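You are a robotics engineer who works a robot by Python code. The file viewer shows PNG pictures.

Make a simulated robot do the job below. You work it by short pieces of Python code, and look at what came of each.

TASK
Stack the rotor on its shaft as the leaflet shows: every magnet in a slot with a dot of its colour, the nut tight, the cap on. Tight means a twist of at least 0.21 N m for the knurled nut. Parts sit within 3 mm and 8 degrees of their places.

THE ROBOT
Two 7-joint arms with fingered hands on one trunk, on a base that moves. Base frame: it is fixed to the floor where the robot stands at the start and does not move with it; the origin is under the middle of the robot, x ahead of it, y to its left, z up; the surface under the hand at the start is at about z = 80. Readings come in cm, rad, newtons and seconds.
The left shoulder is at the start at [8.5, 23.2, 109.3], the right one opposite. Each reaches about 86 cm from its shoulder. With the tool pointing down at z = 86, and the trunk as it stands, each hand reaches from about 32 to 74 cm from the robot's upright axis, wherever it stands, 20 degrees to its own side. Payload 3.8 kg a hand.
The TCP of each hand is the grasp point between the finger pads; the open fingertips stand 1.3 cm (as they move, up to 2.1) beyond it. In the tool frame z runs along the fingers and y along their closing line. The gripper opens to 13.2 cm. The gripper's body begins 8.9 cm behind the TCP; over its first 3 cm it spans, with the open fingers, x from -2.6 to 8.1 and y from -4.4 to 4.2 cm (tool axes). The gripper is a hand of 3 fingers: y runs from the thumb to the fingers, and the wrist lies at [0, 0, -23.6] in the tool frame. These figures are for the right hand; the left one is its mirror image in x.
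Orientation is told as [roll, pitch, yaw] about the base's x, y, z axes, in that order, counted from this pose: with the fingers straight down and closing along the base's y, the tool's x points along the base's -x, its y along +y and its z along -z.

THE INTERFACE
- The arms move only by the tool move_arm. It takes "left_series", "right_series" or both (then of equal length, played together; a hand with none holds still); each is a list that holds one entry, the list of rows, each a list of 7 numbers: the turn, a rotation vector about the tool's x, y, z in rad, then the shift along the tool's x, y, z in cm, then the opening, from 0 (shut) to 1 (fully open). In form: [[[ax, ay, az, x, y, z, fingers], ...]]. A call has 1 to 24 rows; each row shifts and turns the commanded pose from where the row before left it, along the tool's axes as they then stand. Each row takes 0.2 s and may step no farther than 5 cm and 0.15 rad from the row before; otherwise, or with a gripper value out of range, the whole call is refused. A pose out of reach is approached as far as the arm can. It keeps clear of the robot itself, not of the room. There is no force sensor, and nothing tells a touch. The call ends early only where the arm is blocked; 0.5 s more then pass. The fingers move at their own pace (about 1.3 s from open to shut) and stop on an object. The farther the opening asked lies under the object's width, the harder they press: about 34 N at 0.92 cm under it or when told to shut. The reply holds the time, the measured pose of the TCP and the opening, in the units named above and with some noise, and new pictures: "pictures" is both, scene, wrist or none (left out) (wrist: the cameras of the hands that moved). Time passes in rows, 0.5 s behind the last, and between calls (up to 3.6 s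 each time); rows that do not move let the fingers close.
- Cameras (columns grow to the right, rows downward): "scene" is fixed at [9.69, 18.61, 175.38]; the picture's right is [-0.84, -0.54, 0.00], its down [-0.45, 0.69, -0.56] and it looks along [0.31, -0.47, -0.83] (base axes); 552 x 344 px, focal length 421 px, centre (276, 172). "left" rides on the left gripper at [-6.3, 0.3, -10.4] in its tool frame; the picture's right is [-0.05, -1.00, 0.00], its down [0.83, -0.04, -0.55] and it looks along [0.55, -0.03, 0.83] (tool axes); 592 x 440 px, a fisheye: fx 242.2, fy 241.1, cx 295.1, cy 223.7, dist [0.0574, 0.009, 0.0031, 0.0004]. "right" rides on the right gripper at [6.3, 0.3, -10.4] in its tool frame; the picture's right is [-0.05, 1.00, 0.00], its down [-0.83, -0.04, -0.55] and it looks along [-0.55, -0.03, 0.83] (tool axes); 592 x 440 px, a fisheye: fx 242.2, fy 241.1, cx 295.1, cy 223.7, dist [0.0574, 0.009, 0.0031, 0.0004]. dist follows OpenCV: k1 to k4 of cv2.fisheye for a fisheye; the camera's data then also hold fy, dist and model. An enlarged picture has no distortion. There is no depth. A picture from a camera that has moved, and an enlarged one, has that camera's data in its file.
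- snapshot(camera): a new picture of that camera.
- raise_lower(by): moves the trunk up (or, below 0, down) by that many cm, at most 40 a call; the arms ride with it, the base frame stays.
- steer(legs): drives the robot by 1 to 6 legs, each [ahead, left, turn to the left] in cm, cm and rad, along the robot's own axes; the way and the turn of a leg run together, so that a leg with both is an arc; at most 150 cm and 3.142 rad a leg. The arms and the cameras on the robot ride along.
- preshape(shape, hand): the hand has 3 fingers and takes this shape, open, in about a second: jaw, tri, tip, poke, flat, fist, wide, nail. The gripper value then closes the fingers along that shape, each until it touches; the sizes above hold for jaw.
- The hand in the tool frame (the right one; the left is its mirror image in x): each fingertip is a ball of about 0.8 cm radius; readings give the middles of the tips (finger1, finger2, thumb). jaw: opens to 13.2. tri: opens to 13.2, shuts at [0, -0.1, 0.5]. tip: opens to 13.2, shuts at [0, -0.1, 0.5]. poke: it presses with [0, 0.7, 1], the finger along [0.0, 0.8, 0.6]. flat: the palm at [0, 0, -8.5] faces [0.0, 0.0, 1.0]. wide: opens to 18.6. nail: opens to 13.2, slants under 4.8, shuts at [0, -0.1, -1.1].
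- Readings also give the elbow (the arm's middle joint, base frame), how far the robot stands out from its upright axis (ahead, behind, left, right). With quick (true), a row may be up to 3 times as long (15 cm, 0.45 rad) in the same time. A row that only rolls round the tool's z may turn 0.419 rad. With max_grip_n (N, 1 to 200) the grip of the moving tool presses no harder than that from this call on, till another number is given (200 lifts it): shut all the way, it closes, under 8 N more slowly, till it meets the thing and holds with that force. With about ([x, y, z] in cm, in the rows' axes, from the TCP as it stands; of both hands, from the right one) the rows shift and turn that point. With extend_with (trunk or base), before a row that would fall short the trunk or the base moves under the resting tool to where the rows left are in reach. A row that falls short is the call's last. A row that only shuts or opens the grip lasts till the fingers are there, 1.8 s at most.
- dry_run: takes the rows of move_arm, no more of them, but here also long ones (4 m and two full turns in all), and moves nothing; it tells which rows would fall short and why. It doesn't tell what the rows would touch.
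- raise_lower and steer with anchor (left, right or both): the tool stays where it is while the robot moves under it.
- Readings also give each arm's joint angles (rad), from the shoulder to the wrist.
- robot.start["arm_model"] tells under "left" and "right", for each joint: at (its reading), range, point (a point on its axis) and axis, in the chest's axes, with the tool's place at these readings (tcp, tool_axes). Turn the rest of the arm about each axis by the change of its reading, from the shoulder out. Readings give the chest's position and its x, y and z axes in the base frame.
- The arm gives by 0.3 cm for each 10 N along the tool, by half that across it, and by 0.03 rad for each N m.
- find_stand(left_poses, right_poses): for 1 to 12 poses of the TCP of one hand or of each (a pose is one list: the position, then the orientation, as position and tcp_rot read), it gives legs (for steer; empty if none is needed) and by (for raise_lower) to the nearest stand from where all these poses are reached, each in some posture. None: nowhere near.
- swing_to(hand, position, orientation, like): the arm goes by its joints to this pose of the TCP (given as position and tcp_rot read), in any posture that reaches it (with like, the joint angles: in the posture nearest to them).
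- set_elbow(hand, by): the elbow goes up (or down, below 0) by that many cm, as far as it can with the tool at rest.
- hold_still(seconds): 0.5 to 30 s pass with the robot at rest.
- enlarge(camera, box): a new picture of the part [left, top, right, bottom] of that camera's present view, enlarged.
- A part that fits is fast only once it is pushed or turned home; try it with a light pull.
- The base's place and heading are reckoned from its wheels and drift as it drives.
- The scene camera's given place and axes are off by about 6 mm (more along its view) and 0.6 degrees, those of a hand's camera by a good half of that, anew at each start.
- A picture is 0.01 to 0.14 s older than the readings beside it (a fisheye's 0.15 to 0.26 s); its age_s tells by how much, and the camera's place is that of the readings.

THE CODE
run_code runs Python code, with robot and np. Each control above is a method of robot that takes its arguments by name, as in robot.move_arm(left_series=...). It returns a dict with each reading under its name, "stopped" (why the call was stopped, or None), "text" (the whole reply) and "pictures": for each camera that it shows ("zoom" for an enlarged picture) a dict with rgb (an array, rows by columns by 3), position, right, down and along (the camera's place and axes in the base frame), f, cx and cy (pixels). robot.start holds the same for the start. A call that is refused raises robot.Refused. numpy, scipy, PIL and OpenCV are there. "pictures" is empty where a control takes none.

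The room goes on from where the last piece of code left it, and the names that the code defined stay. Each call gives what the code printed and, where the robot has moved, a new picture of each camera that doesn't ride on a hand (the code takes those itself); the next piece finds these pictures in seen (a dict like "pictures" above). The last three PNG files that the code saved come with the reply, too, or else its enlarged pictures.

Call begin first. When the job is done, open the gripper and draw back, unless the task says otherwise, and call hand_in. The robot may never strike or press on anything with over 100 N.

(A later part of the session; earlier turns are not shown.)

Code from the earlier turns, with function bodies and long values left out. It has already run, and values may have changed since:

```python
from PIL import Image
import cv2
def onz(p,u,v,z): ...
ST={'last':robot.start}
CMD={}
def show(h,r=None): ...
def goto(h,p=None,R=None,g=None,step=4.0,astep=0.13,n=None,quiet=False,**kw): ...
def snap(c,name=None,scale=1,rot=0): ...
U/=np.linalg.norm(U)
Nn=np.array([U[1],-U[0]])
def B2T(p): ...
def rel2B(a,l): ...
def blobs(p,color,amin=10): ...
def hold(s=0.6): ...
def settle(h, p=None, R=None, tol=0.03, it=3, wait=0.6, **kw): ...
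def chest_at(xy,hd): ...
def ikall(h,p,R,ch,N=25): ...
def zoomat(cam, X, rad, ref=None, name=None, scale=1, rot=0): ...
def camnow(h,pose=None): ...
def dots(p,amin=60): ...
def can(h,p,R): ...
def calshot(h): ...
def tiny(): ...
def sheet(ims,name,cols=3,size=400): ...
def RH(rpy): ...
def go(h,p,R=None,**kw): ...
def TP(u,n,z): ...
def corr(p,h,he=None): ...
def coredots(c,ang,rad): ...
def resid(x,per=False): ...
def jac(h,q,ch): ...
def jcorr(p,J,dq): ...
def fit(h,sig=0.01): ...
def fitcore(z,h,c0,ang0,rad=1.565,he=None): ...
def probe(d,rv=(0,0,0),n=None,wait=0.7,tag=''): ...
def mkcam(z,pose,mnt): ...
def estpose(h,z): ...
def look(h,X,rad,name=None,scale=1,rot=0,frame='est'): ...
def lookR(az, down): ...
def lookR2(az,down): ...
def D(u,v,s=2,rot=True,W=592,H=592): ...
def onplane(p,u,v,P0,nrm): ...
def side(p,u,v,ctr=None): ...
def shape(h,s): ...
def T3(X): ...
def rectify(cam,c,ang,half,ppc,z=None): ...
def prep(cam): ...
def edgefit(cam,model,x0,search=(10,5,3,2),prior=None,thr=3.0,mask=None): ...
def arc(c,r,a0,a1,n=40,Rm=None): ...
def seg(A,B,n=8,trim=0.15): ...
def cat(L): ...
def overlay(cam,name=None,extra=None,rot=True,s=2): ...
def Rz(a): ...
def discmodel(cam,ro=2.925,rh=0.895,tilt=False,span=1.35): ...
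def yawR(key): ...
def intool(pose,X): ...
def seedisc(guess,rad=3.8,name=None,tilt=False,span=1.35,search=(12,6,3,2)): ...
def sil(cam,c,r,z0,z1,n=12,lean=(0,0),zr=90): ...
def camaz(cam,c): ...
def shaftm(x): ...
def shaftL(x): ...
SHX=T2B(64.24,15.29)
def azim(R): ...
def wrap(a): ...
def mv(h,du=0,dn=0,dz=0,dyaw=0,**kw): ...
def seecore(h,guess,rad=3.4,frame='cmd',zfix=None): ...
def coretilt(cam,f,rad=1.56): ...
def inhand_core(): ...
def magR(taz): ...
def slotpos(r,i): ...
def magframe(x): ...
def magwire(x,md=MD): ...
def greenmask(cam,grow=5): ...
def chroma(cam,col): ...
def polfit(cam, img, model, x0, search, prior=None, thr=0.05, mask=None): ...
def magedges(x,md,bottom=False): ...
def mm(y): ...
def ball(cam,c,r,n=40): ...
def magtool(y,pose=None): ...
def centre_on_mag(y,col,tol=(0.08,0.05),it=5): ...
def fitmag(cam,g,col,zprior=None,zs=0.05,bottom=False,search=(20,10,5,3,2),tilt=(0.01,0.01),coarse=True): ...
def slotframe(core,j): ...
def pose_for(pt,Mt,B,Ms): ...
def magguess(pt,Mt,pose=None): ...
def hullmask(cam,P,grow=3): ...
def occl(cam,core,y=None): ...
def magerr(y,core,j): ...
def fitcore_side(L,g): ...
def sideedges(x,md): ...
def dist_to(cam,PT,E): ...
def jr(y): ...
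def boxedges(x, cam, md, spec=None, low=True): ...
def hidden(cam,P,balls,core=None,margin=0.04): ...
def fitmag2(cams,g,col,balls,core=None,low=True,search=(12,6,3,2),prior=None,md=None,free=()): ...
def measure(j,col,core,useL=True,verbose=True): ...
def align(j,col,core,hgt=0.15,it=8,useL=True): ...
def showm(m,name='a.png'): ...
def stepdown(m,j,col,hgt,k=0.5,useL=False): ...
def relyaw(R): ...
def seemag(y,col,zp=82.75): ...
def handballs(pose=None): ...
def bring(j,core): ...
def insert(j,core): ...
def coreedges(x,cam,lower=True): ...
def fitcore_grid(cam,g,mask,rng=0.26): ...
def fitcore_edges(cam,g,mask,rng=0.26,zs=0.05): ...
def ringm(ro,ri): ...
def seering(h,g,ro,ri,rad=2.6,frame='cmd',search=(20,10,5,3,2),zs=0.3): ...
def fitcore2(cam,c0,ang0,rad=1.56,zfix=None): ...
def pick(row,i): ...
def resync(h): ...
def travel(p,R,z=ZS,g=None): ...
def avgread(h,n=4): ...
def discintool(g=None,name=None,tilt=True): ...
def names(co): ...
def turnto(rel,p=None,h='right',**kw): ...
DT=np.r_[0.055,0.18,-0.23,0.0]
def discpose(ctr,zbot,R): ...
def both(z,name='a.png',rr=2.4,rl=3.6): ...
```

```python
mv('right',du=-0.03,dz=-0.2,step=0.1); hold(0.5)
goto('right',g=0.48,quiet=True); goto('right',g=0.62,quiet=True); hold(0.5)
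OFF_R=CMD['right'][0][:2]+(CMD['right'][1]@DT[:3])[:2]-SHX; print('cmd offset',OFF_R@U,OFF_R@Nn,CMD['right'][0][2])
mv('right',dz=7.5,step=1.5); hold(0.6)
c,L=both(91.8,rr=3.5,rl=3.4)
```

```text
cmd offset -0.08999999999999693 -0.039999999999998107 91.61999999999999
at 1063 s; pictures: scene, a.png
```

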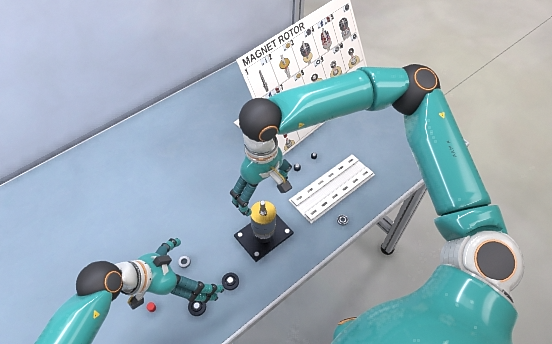

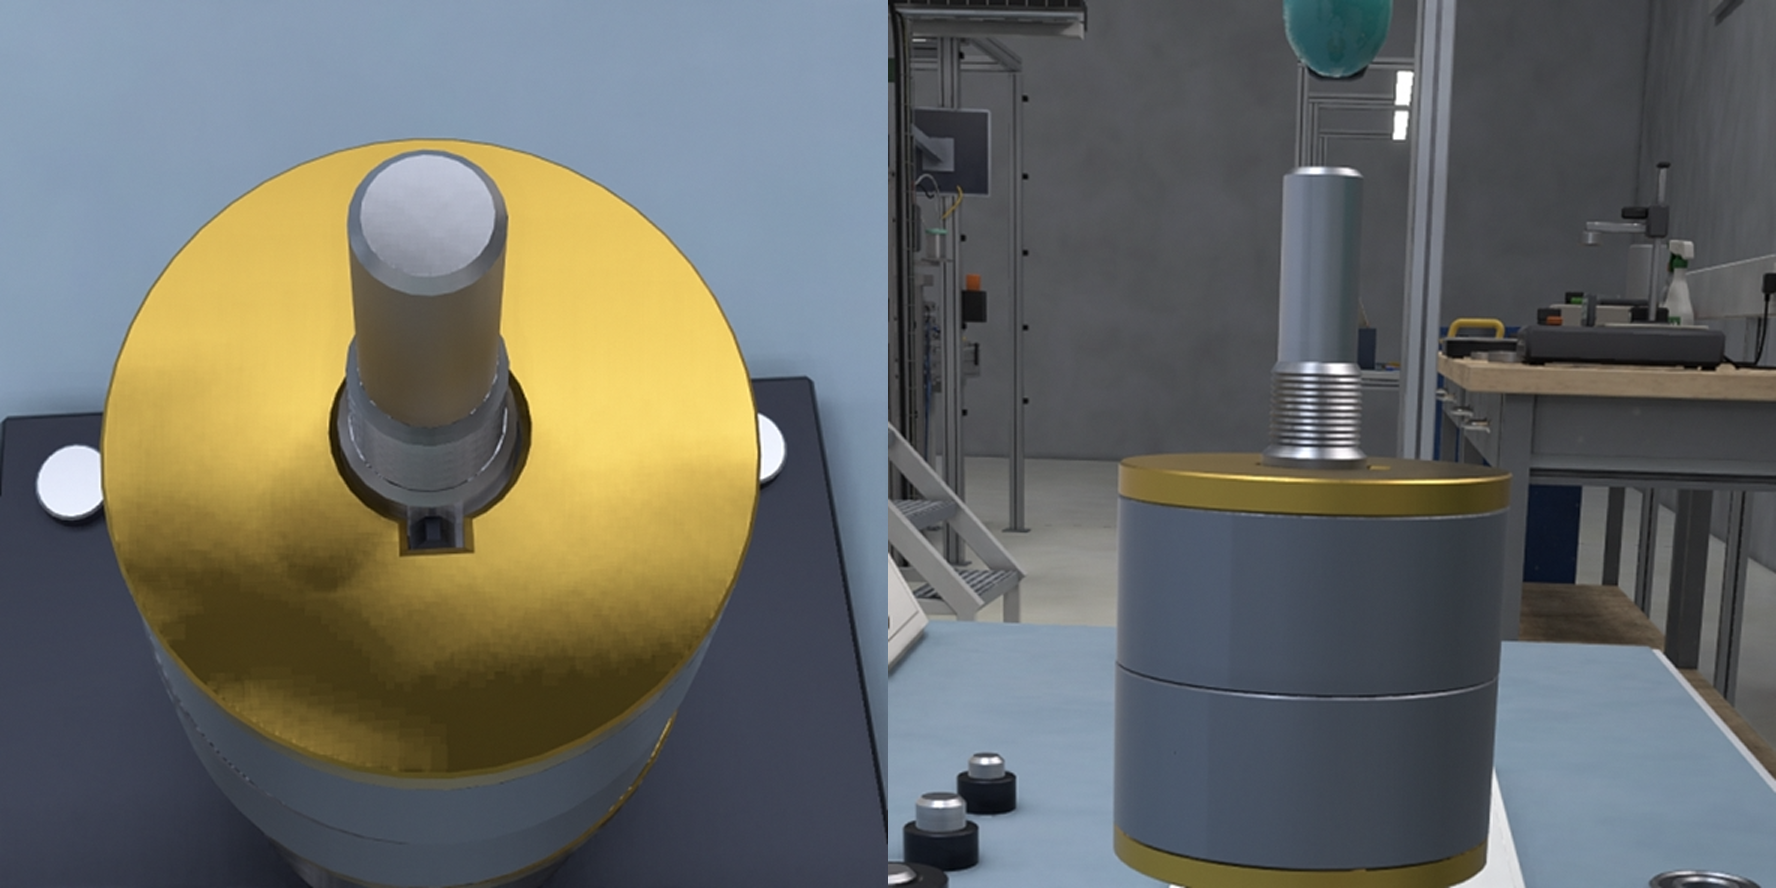

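```python
shape('right','jaw'); goto('right',g=0.5,quiet=True)
go('right',TP(51.5,20,99),Rz(0)@RH([0,0,0]),quiet=True); hold(0.6)
p=snap('right','a.png',2,180)
L=look('left',TP(51.5,24.5,81.3),3,'b.png',1.5,180)
```

```text
at 1068 s; pictures: scene, a.png, b.png
```

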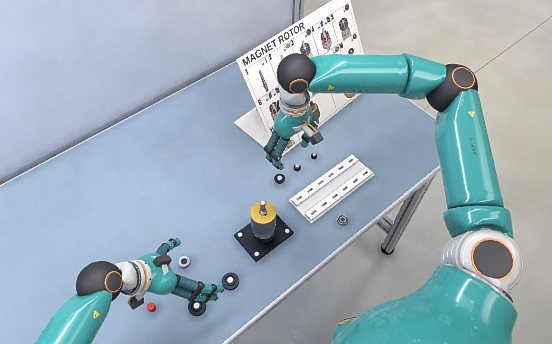

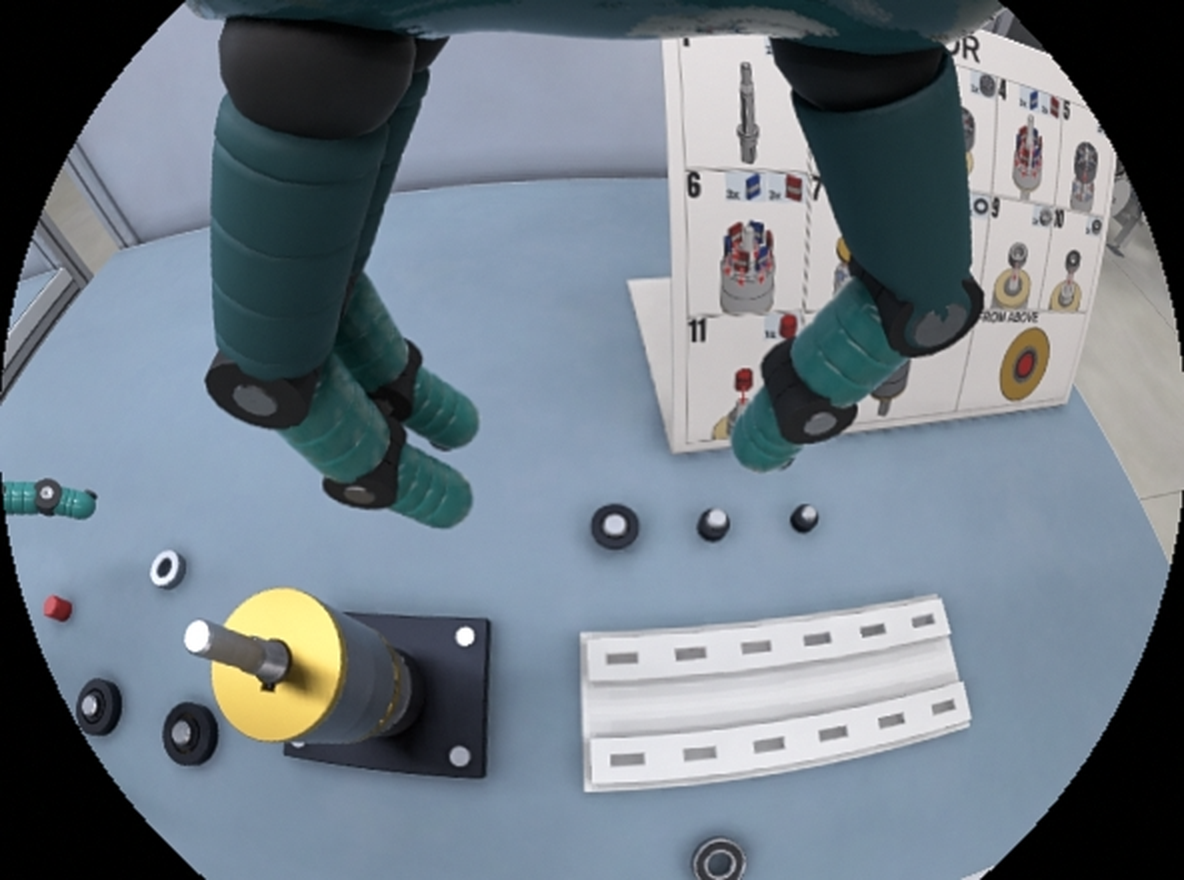

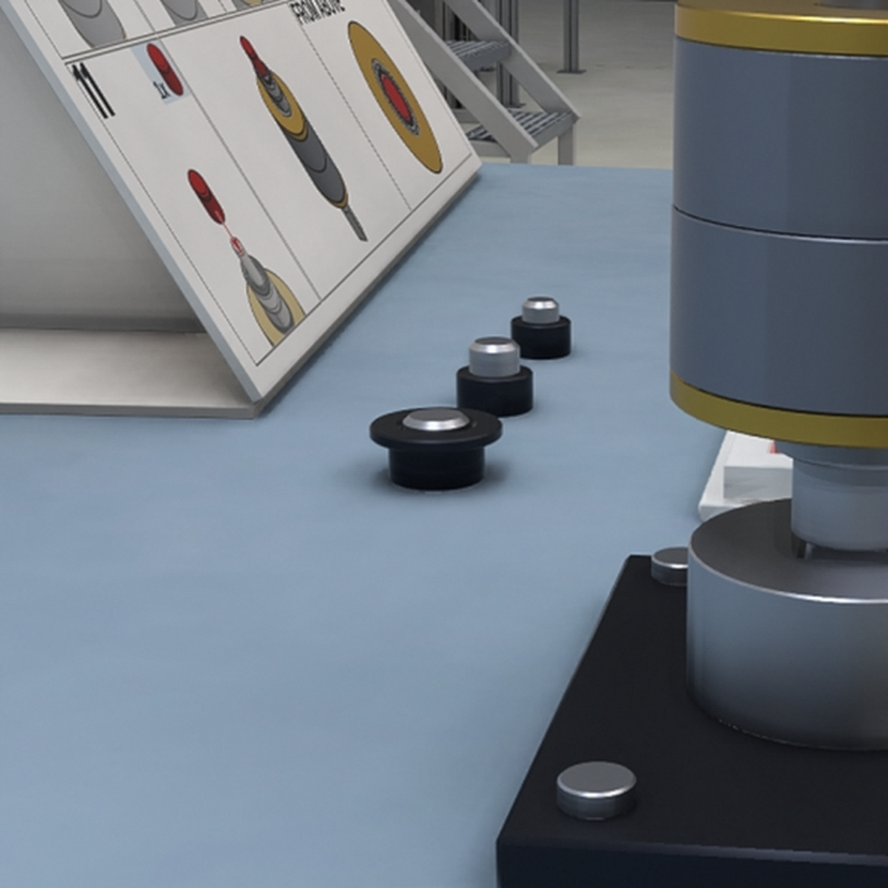

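```python
W0=onz(p,*D(615,527,2,True,592,440),81.25); print(T3(W0))
goto('right',g=0.36,quiet=True)
turnto(1.57,np.r_[W0[:2],96]); resync('right')
go('right',np.r_[W0[:2],85.5],RH([0,0,1.57]),step=2); hold(0.6)
c=look('right',W0,2.4,'a.png',1.5,180,frame='cmd'); L=look('left',W0,2.4,'b.png',1.5,180)
```

```text
[49.952 25.036 81.25 ]
right t 1074.2 pos [42.96, -37.18, 85.3] rot [0.004, 0.001, 1.263] w 4.77 stop None
   err [ 0.138 -0.066 -0.2  ] [ 0.     0.004 -0.003]
at 1075 s; pictures: scene, a.png, b.png
```

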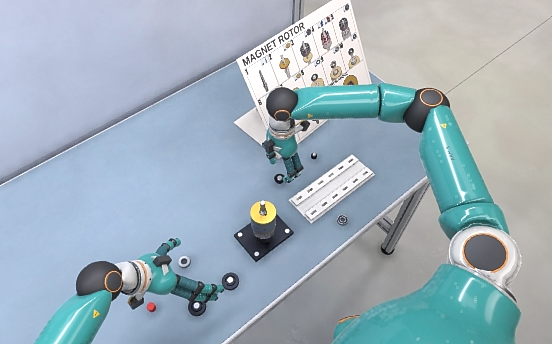

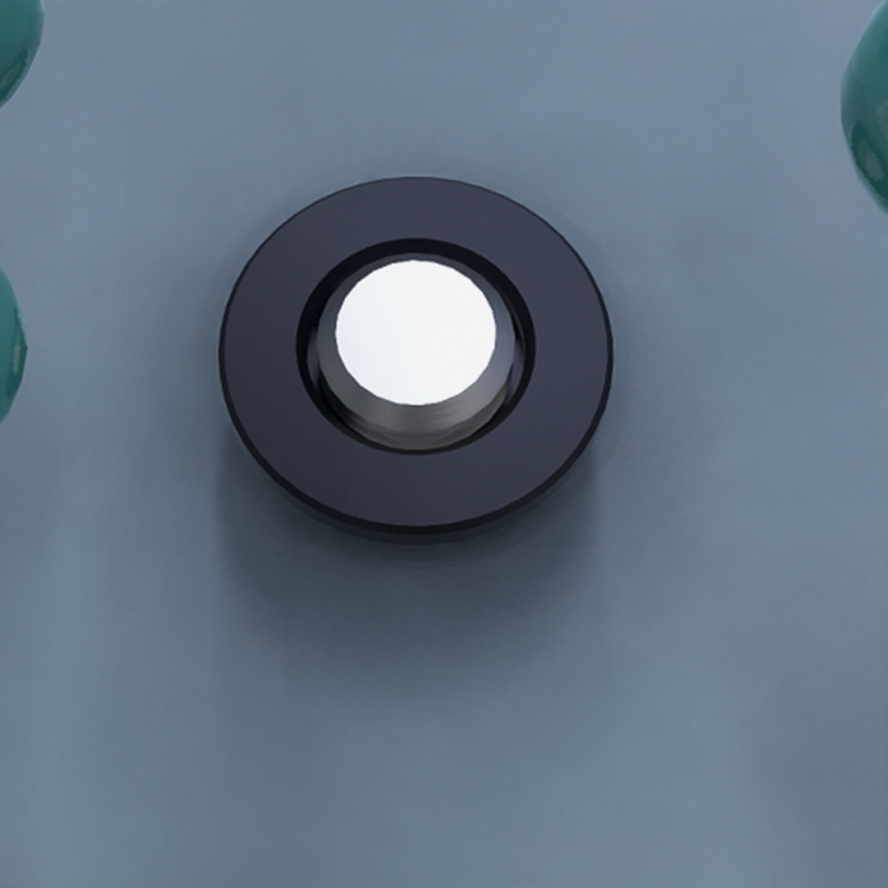

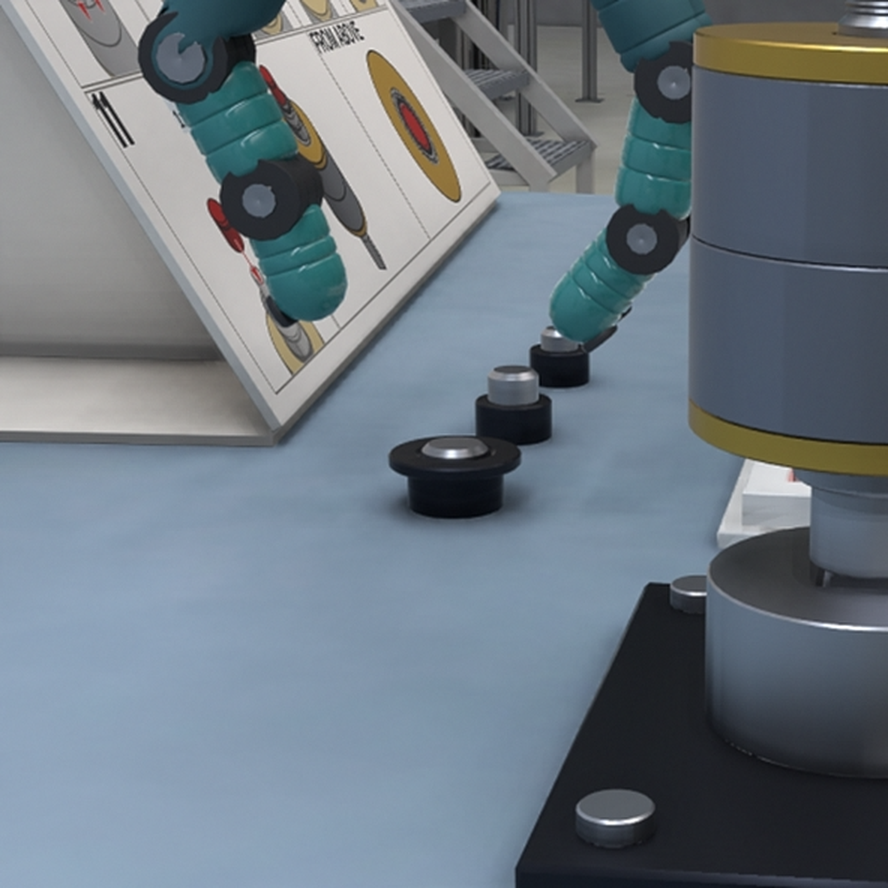

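```python
a=onz(c,*D(220,352,1.5),81.25); b=onz(c,*D(613,352,1.5),81.25); a2=onz(c,*D(296,345,1.5),81.25); b2=onz(c,*D(536,345,1.5),81.25)
f1=onz(c,*D(416,177,1.5),81.25); f2=onz(c,*D(416,527,1.5),81.25)
print(np.linalg.norm(a-b),np.linalg.norm(a2-b2),np.linalg.norm(f1-f2),T3((a+b)/2),T3((f1+f2)/2))
W1=(f1+f2)/2
for px in [(390,456),(521,456),(390,464),(455,516)]: print(side(L,*D(*px,1.5),ctr=W1[:2]))
```

```text
2.992930515967818 1.831622990857624 2.944509100057362 [50.396 24.907 81.25 ] [50.474 24.909 81.25 ]
[ 1.551 81.194]
[-1.39 81.13]
[ 1.556 81.005]
[ 0.13  79.731]
at 1075 s; pictures: none, as the robot has not moved
```

```python
RW=(1.485,0.915)
f,inf,c=seering('right',np.r_[W1[:2],81.25],*RW,search=(8,4,2)); print(T3(f),inf)
R=CMD['right'][1]
goto('right',g=0.31,quiet=True)
go('right',f-R@np.array([0,0.12,1.5]),step=1,quiet=True); hold(0.6)
f,inf,c=seering('right',f,*RW,search=(12,6,3,2)); print(T3(f),inf,intool(CMD['right'],f))
go('right',f-R@np.array([0,0.12,0.47]),step=0.5); hold(0.6)
f,inf,c=seering('right',f,*RW,search=(12,6,3,2),rad=3); print(T3(f),inf,intool(CMD['right'],f)); overlay(c,'a.png')
L=look('left',f,2.4,'b.png',1.5,180)
```

```text
[50.541 24.908 81.14 ] {'med': 0.49, 'inl': 86, 'n': 120}
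[50.553 24.956 81.113] {'med': 0.5, 'inl': 79, 'n': 120} [-0.012  0.071  1.527]
right t 1078.2 pos [43.1, -36.44, 81.65] rot [0.004, 0.001, 1.263] w 3.99 stop None
   err [0.06  0.113 0.067] [ 0.     0.004 -0.003]
[50.561 25.014 81.114] {'med': 0.56, 'inl': 87, 'n': 120} [-0.007  0.062  0.469]
at 1079 s; pictures: scene, a.png, b.png
```

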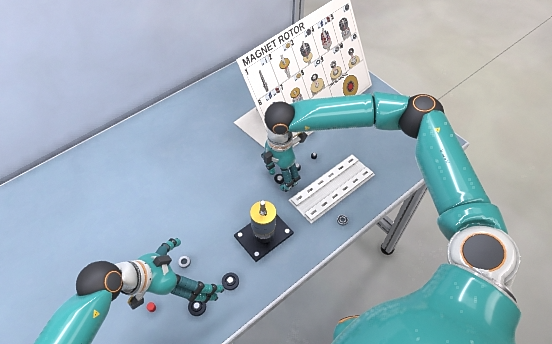

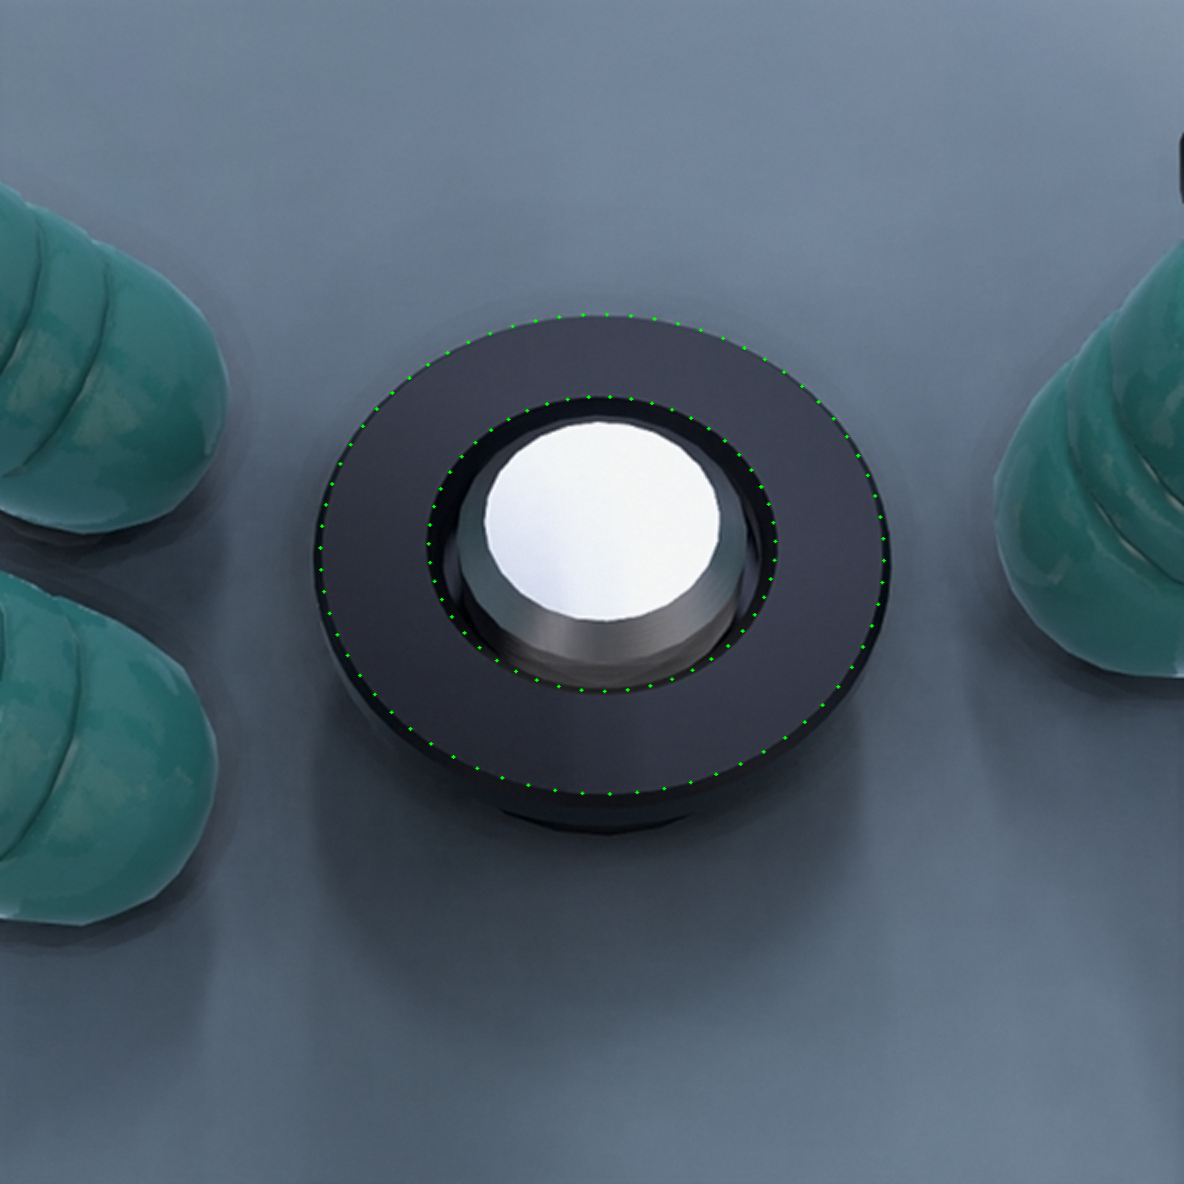

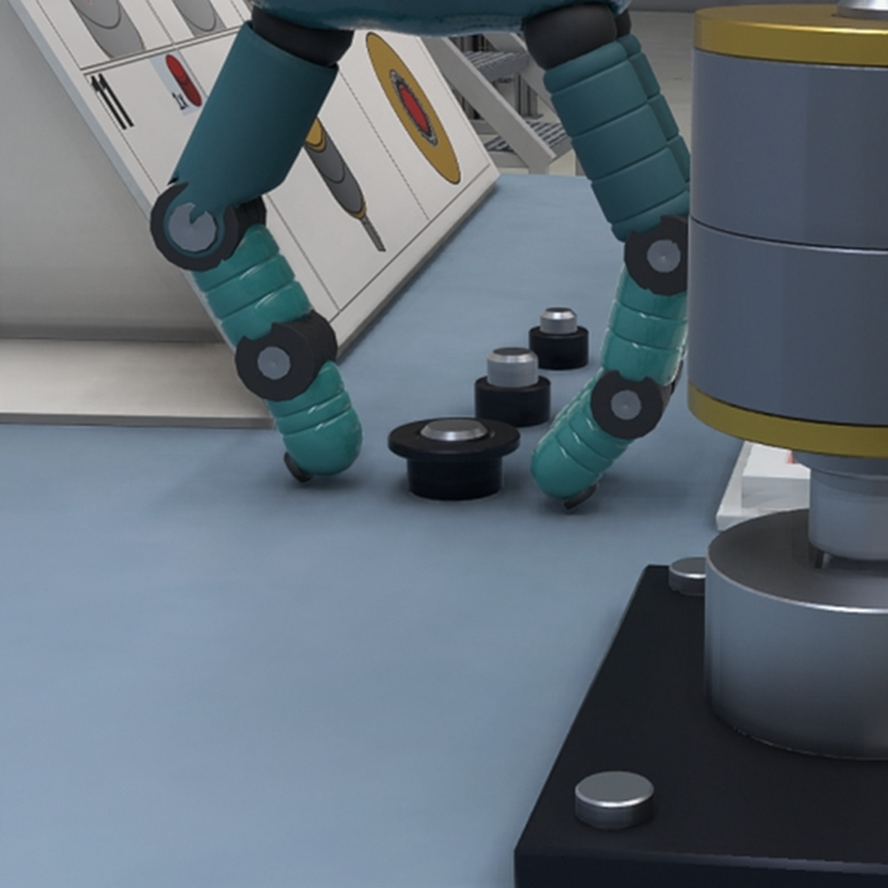

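```python
mv('right',dn=0.04,dz=-0.04)
goto('right',g=0.245,quiet=True,max_grip_n=5); hold(0.5)
goto('right',g=0.0,quiet=True,max_grip_n=5); r=hold(1.0); print(r['right_width'],r['right_fingertips'])
mv('right',dz=0.8,step=0.3); hold(0.6)
def ringintool(t,rr,name=None,rad=2.8,search=(14,7,3,2),zs=0.3):
    p,R=CMD['right']; f,inf,c=seering('right',p+R@t,*rr,search=search,rad=rad,zs=zs)
    if name: overlay(c,name)
    return intool(CMD['right'],f),inf,c
WT,inf,c=ringintool(np.array([0,0.12,0.43]),RW,'a.png'); print(WT,inf,ST['last']['right_width'])
L=look('left',CMD['right'][0],2.0,'b.png',1.5,180)
```

```text
2.46 [[1.2, 2.03, 0.53], [-1.22, 2.04, 0.55], [-0.01, -2.02, 0.43]]
[-0.022  0.21   0.25 ] {'med': 0.25, 'inl': 71, 'n': 120} 2.52
at 1085 s; pictures: scene, a.png, b.png
```

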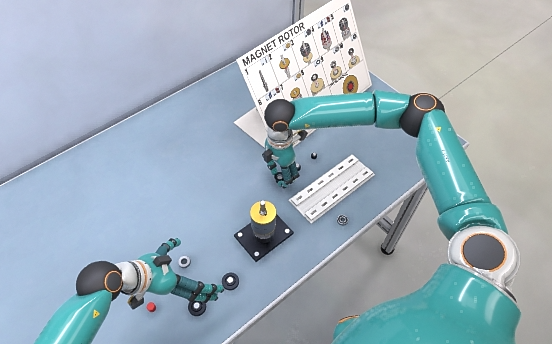

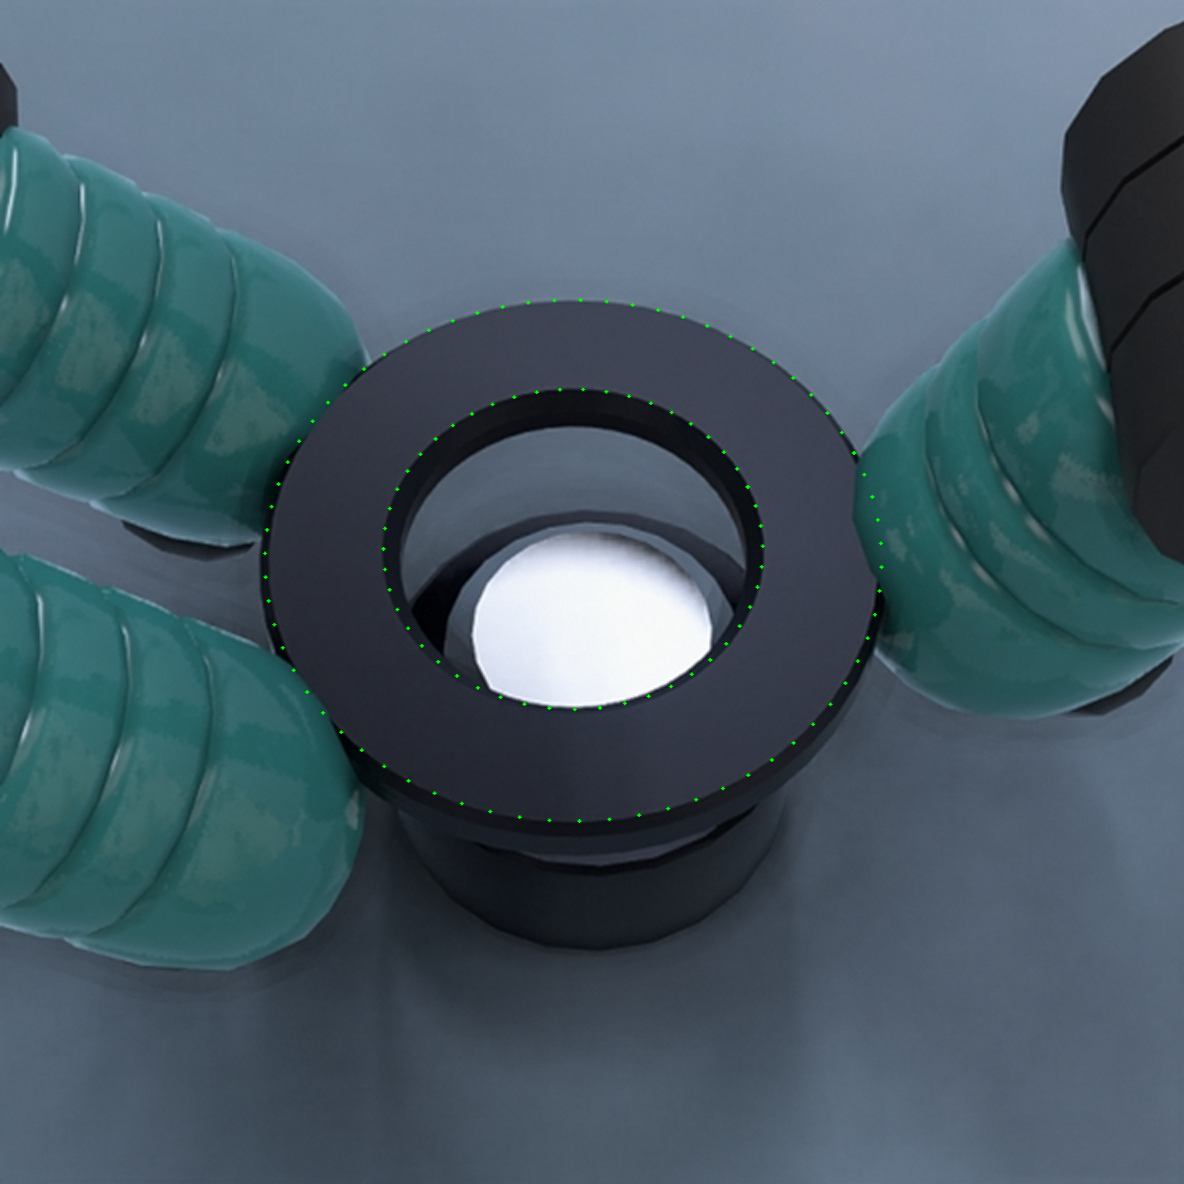

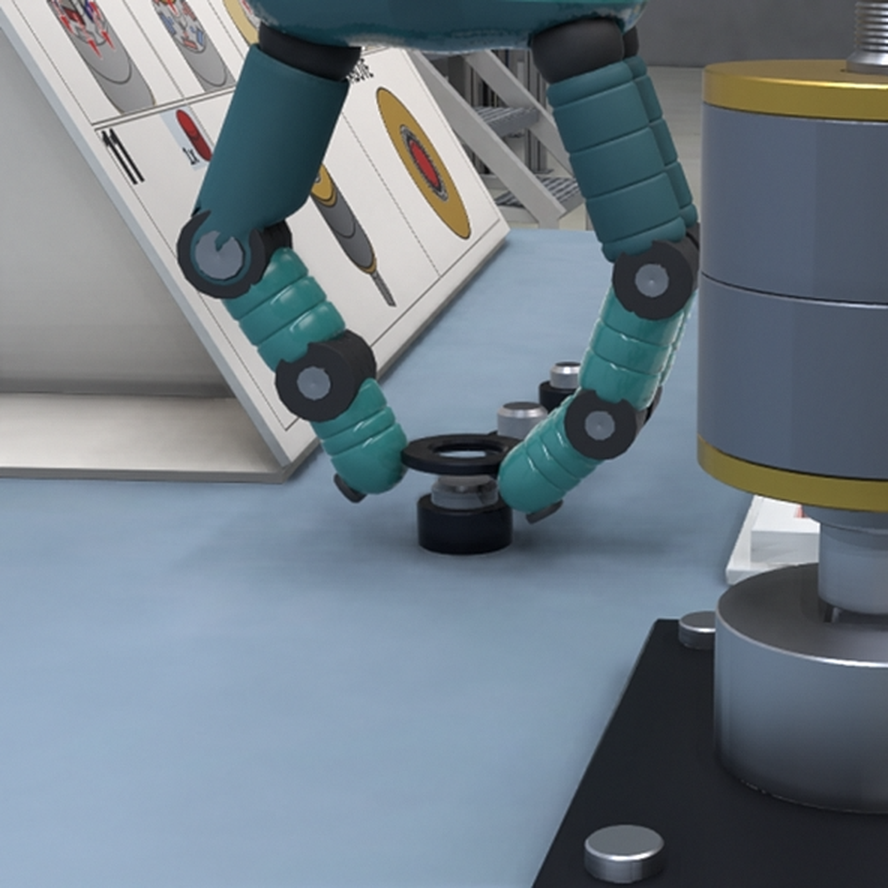

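```python
R=CMD['right'][1]
mv('right',dz=2,step=1); go('right',TP(51,21,99),step=2,quiet=True)
go('right',np.r_[SHX,98]-R@WT,step=2,quiet=True); print(resync('right'))
go('right',np.r_[SHX,96.7]-R@WT,RH([0,0,1.57]),step=0.7); hold(0.6)
t,inf,c=ringintool(WT,RW); print(t,inf)
c,L=both(96.2,rr=2.4,rl=2.6)
```

```text
(array([0.114, 0.04 , 0.08 ]), array([ 0.002, -0.001, -0.001]))
right t 1090.8 pos [38.24, -20.67, 97.11] rot [0.0, -0.002, 1.265] w 2.54 stop None
   err [ 0.254 -0.02   0.16 ] [ 0.002 -0.001 -0.001]
[-0.001  0.186  0.225] {'med': 0.33, 'inl': 77, 'n': 120}
at 1091 s; pictures: scene, a.png
```

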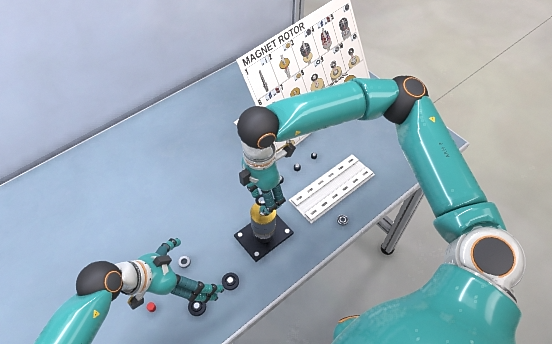

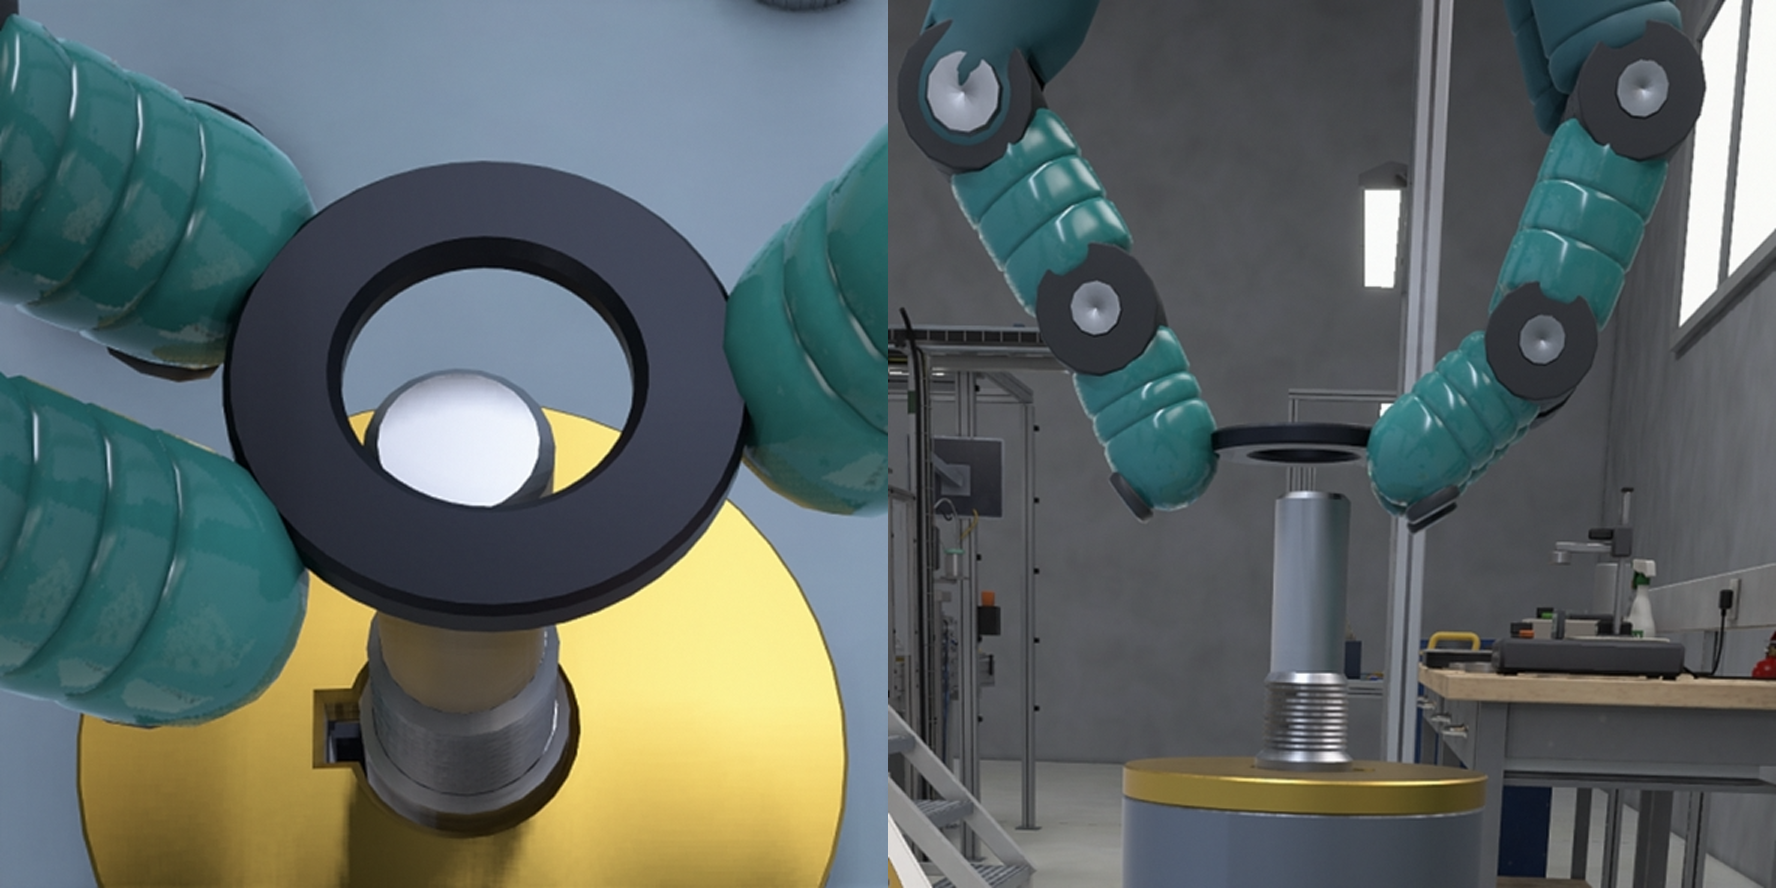

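```python
WT=(WT+t)/2
zt=side(L,*D(1313-888,495,1.5))[1]; zw=side(L,*D(1215-888,431,1.5))[1]; print(zt,zw)
Wc=CMD['right'][0]+CMD['right'][1]@WT
tip=onz(c,*D(458,440,1.5),Wc[2]-(zw-zt)); d=tip-Wc; print(d[:2]@U,d[:2]@Nn,d[2])
mv('right',du=d[:2]@U,dn=-0.15); hold(0.5)
mv('right',dz=-1.6,step=0.4); hold(0.6)
c,L=both(95.2,rr=2.4,rl=2.6)
```

```text
95.930424095418 96.82617914665106
0.05215847336962738 -0.15792027497069633 -0.8957550512330528
at 1094 s; pictures: scene, a.png
```

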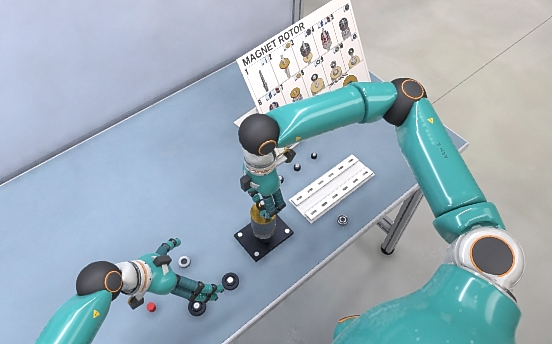

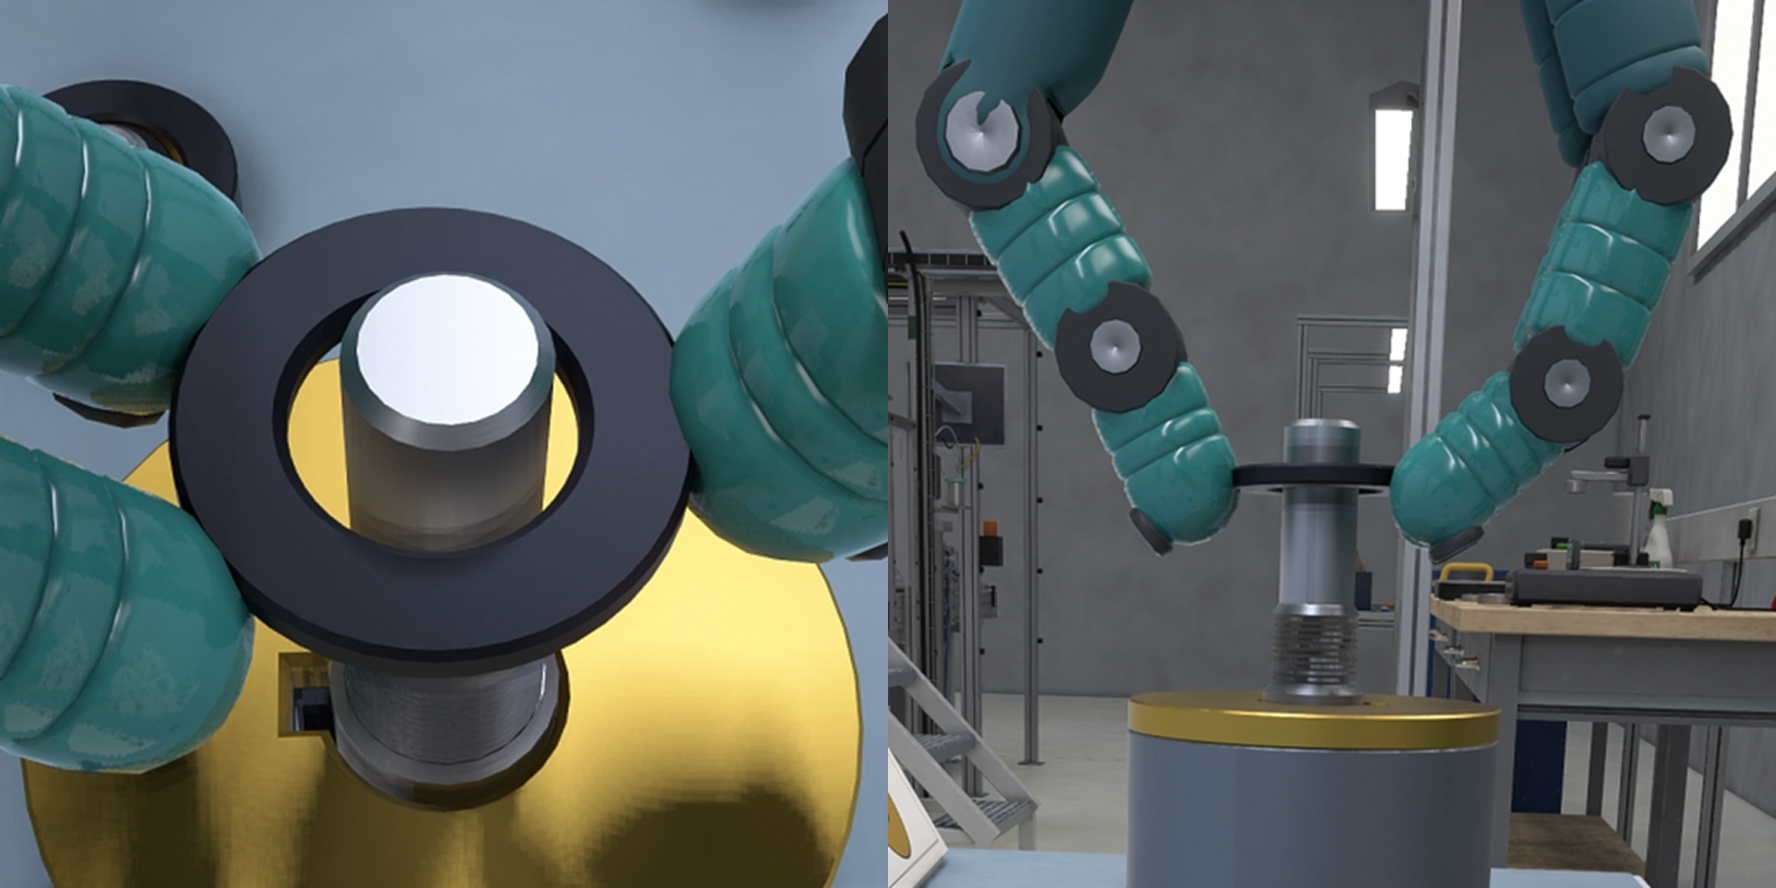

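```python
mv('right',dn=0.06,dz=-0.4); mv('right',dz=-1.75,step=0.3); hold(0.6); show('right')
c,L=both(92.8,rr=2.4,rl=2.6)
```

```text
right t 1096.7 pos [38.05, -20.48, 93.3] rot [0.0, -0.002, 1.265] w 2.54 stop None
at 1097 s; pictures: scene, a.png
```

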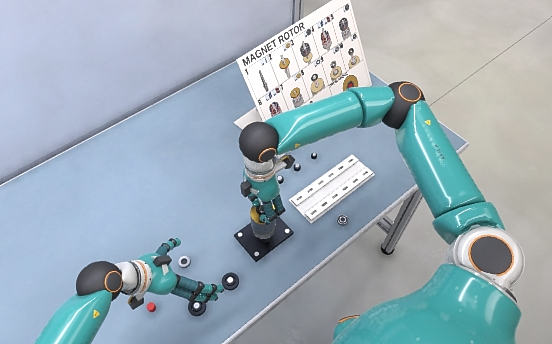

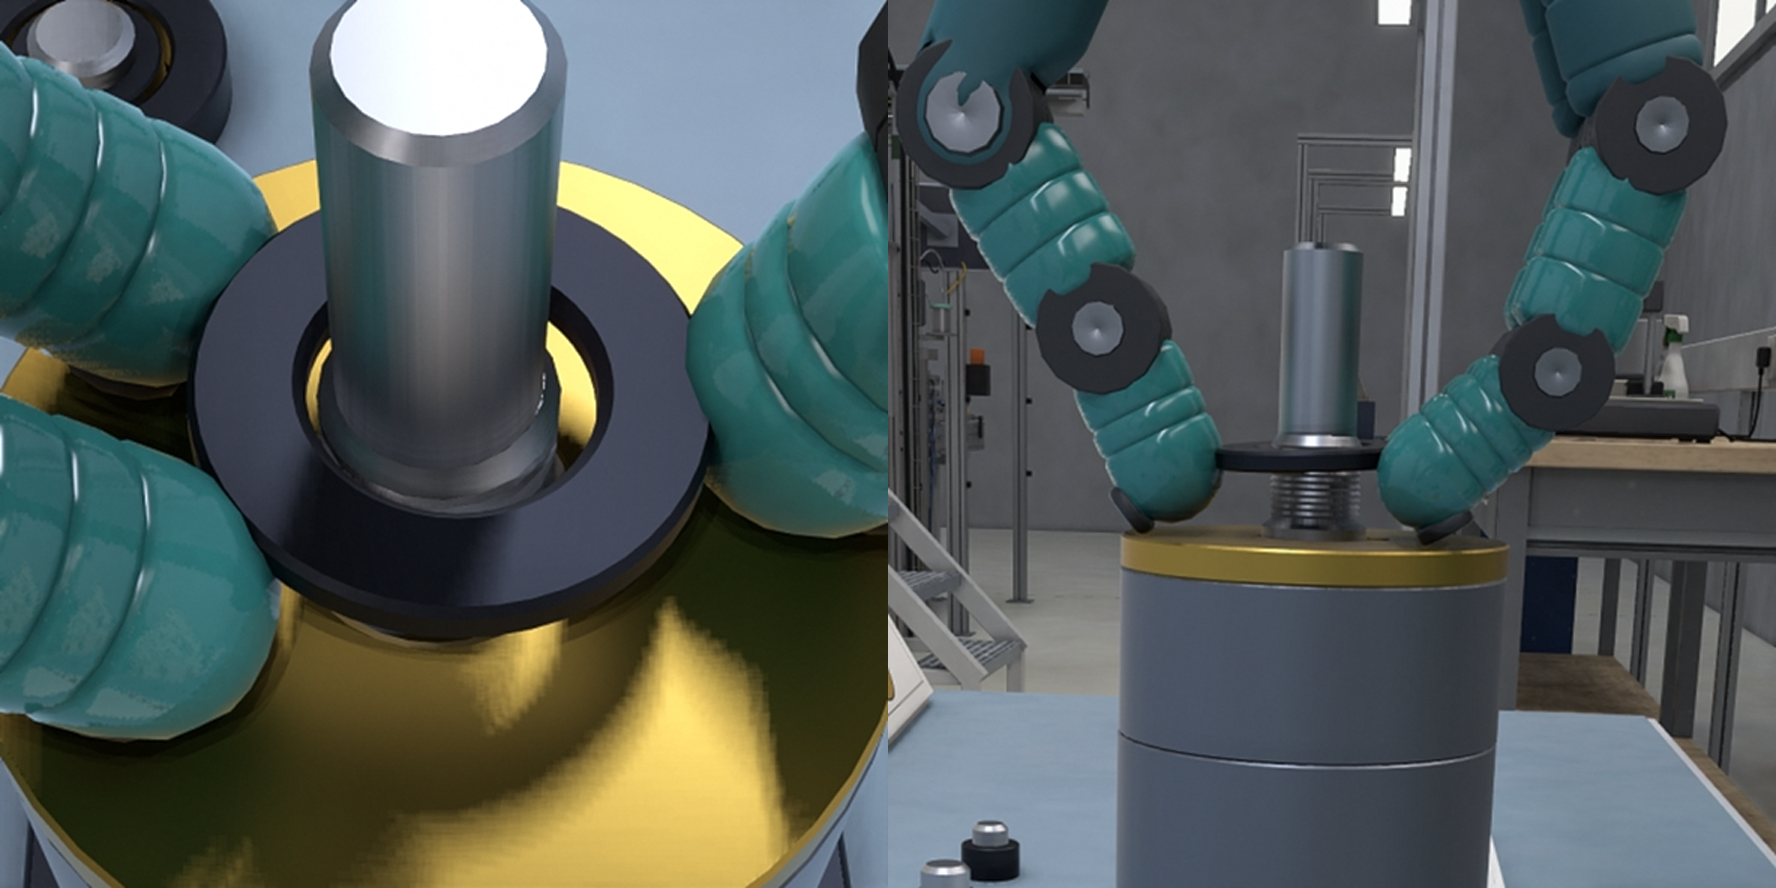

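```python
mv('right',dn=-0.05); hold(0.4)
goto('right',g=0.33,quiet=True); hold(0.8)
mv('right',dz=3.0,step=1); hold(0.6)
c,L=both(92.2,rr=2.4,rl=2.0)
```

```text
Traceback (most recent call last):
  File "code138", line 1, in <module>
    mv('right',dn=-0.05); hold(0.4)
                          ~~~~^^^^^
  File "code23", line 2, in hold
    return note(robot.hold_still(seconds=s))
                ~~~~~~~~~~~~~~~~^^^^^^^^^^^
Refused: 0.4 is not a number from 0.5 to 30
at 1097 s; pictures: scene
```

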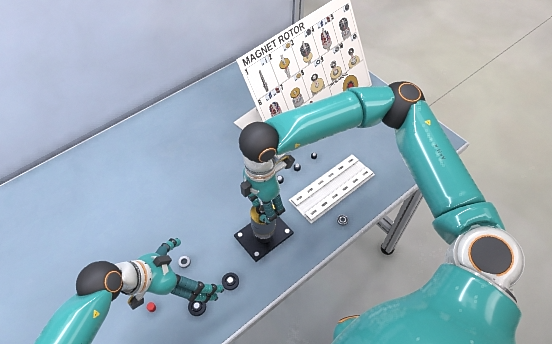

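```python
hold(0.5)
goto('right',g=0.33,quiet=True); hold(0.8)
mv('right',dz=3.0,step=1); hold(0.6)
c,L=both(92.2,rr=2.4,rl=2.0)
```

```text
at 1101 s; pictures: scene, a.png
```

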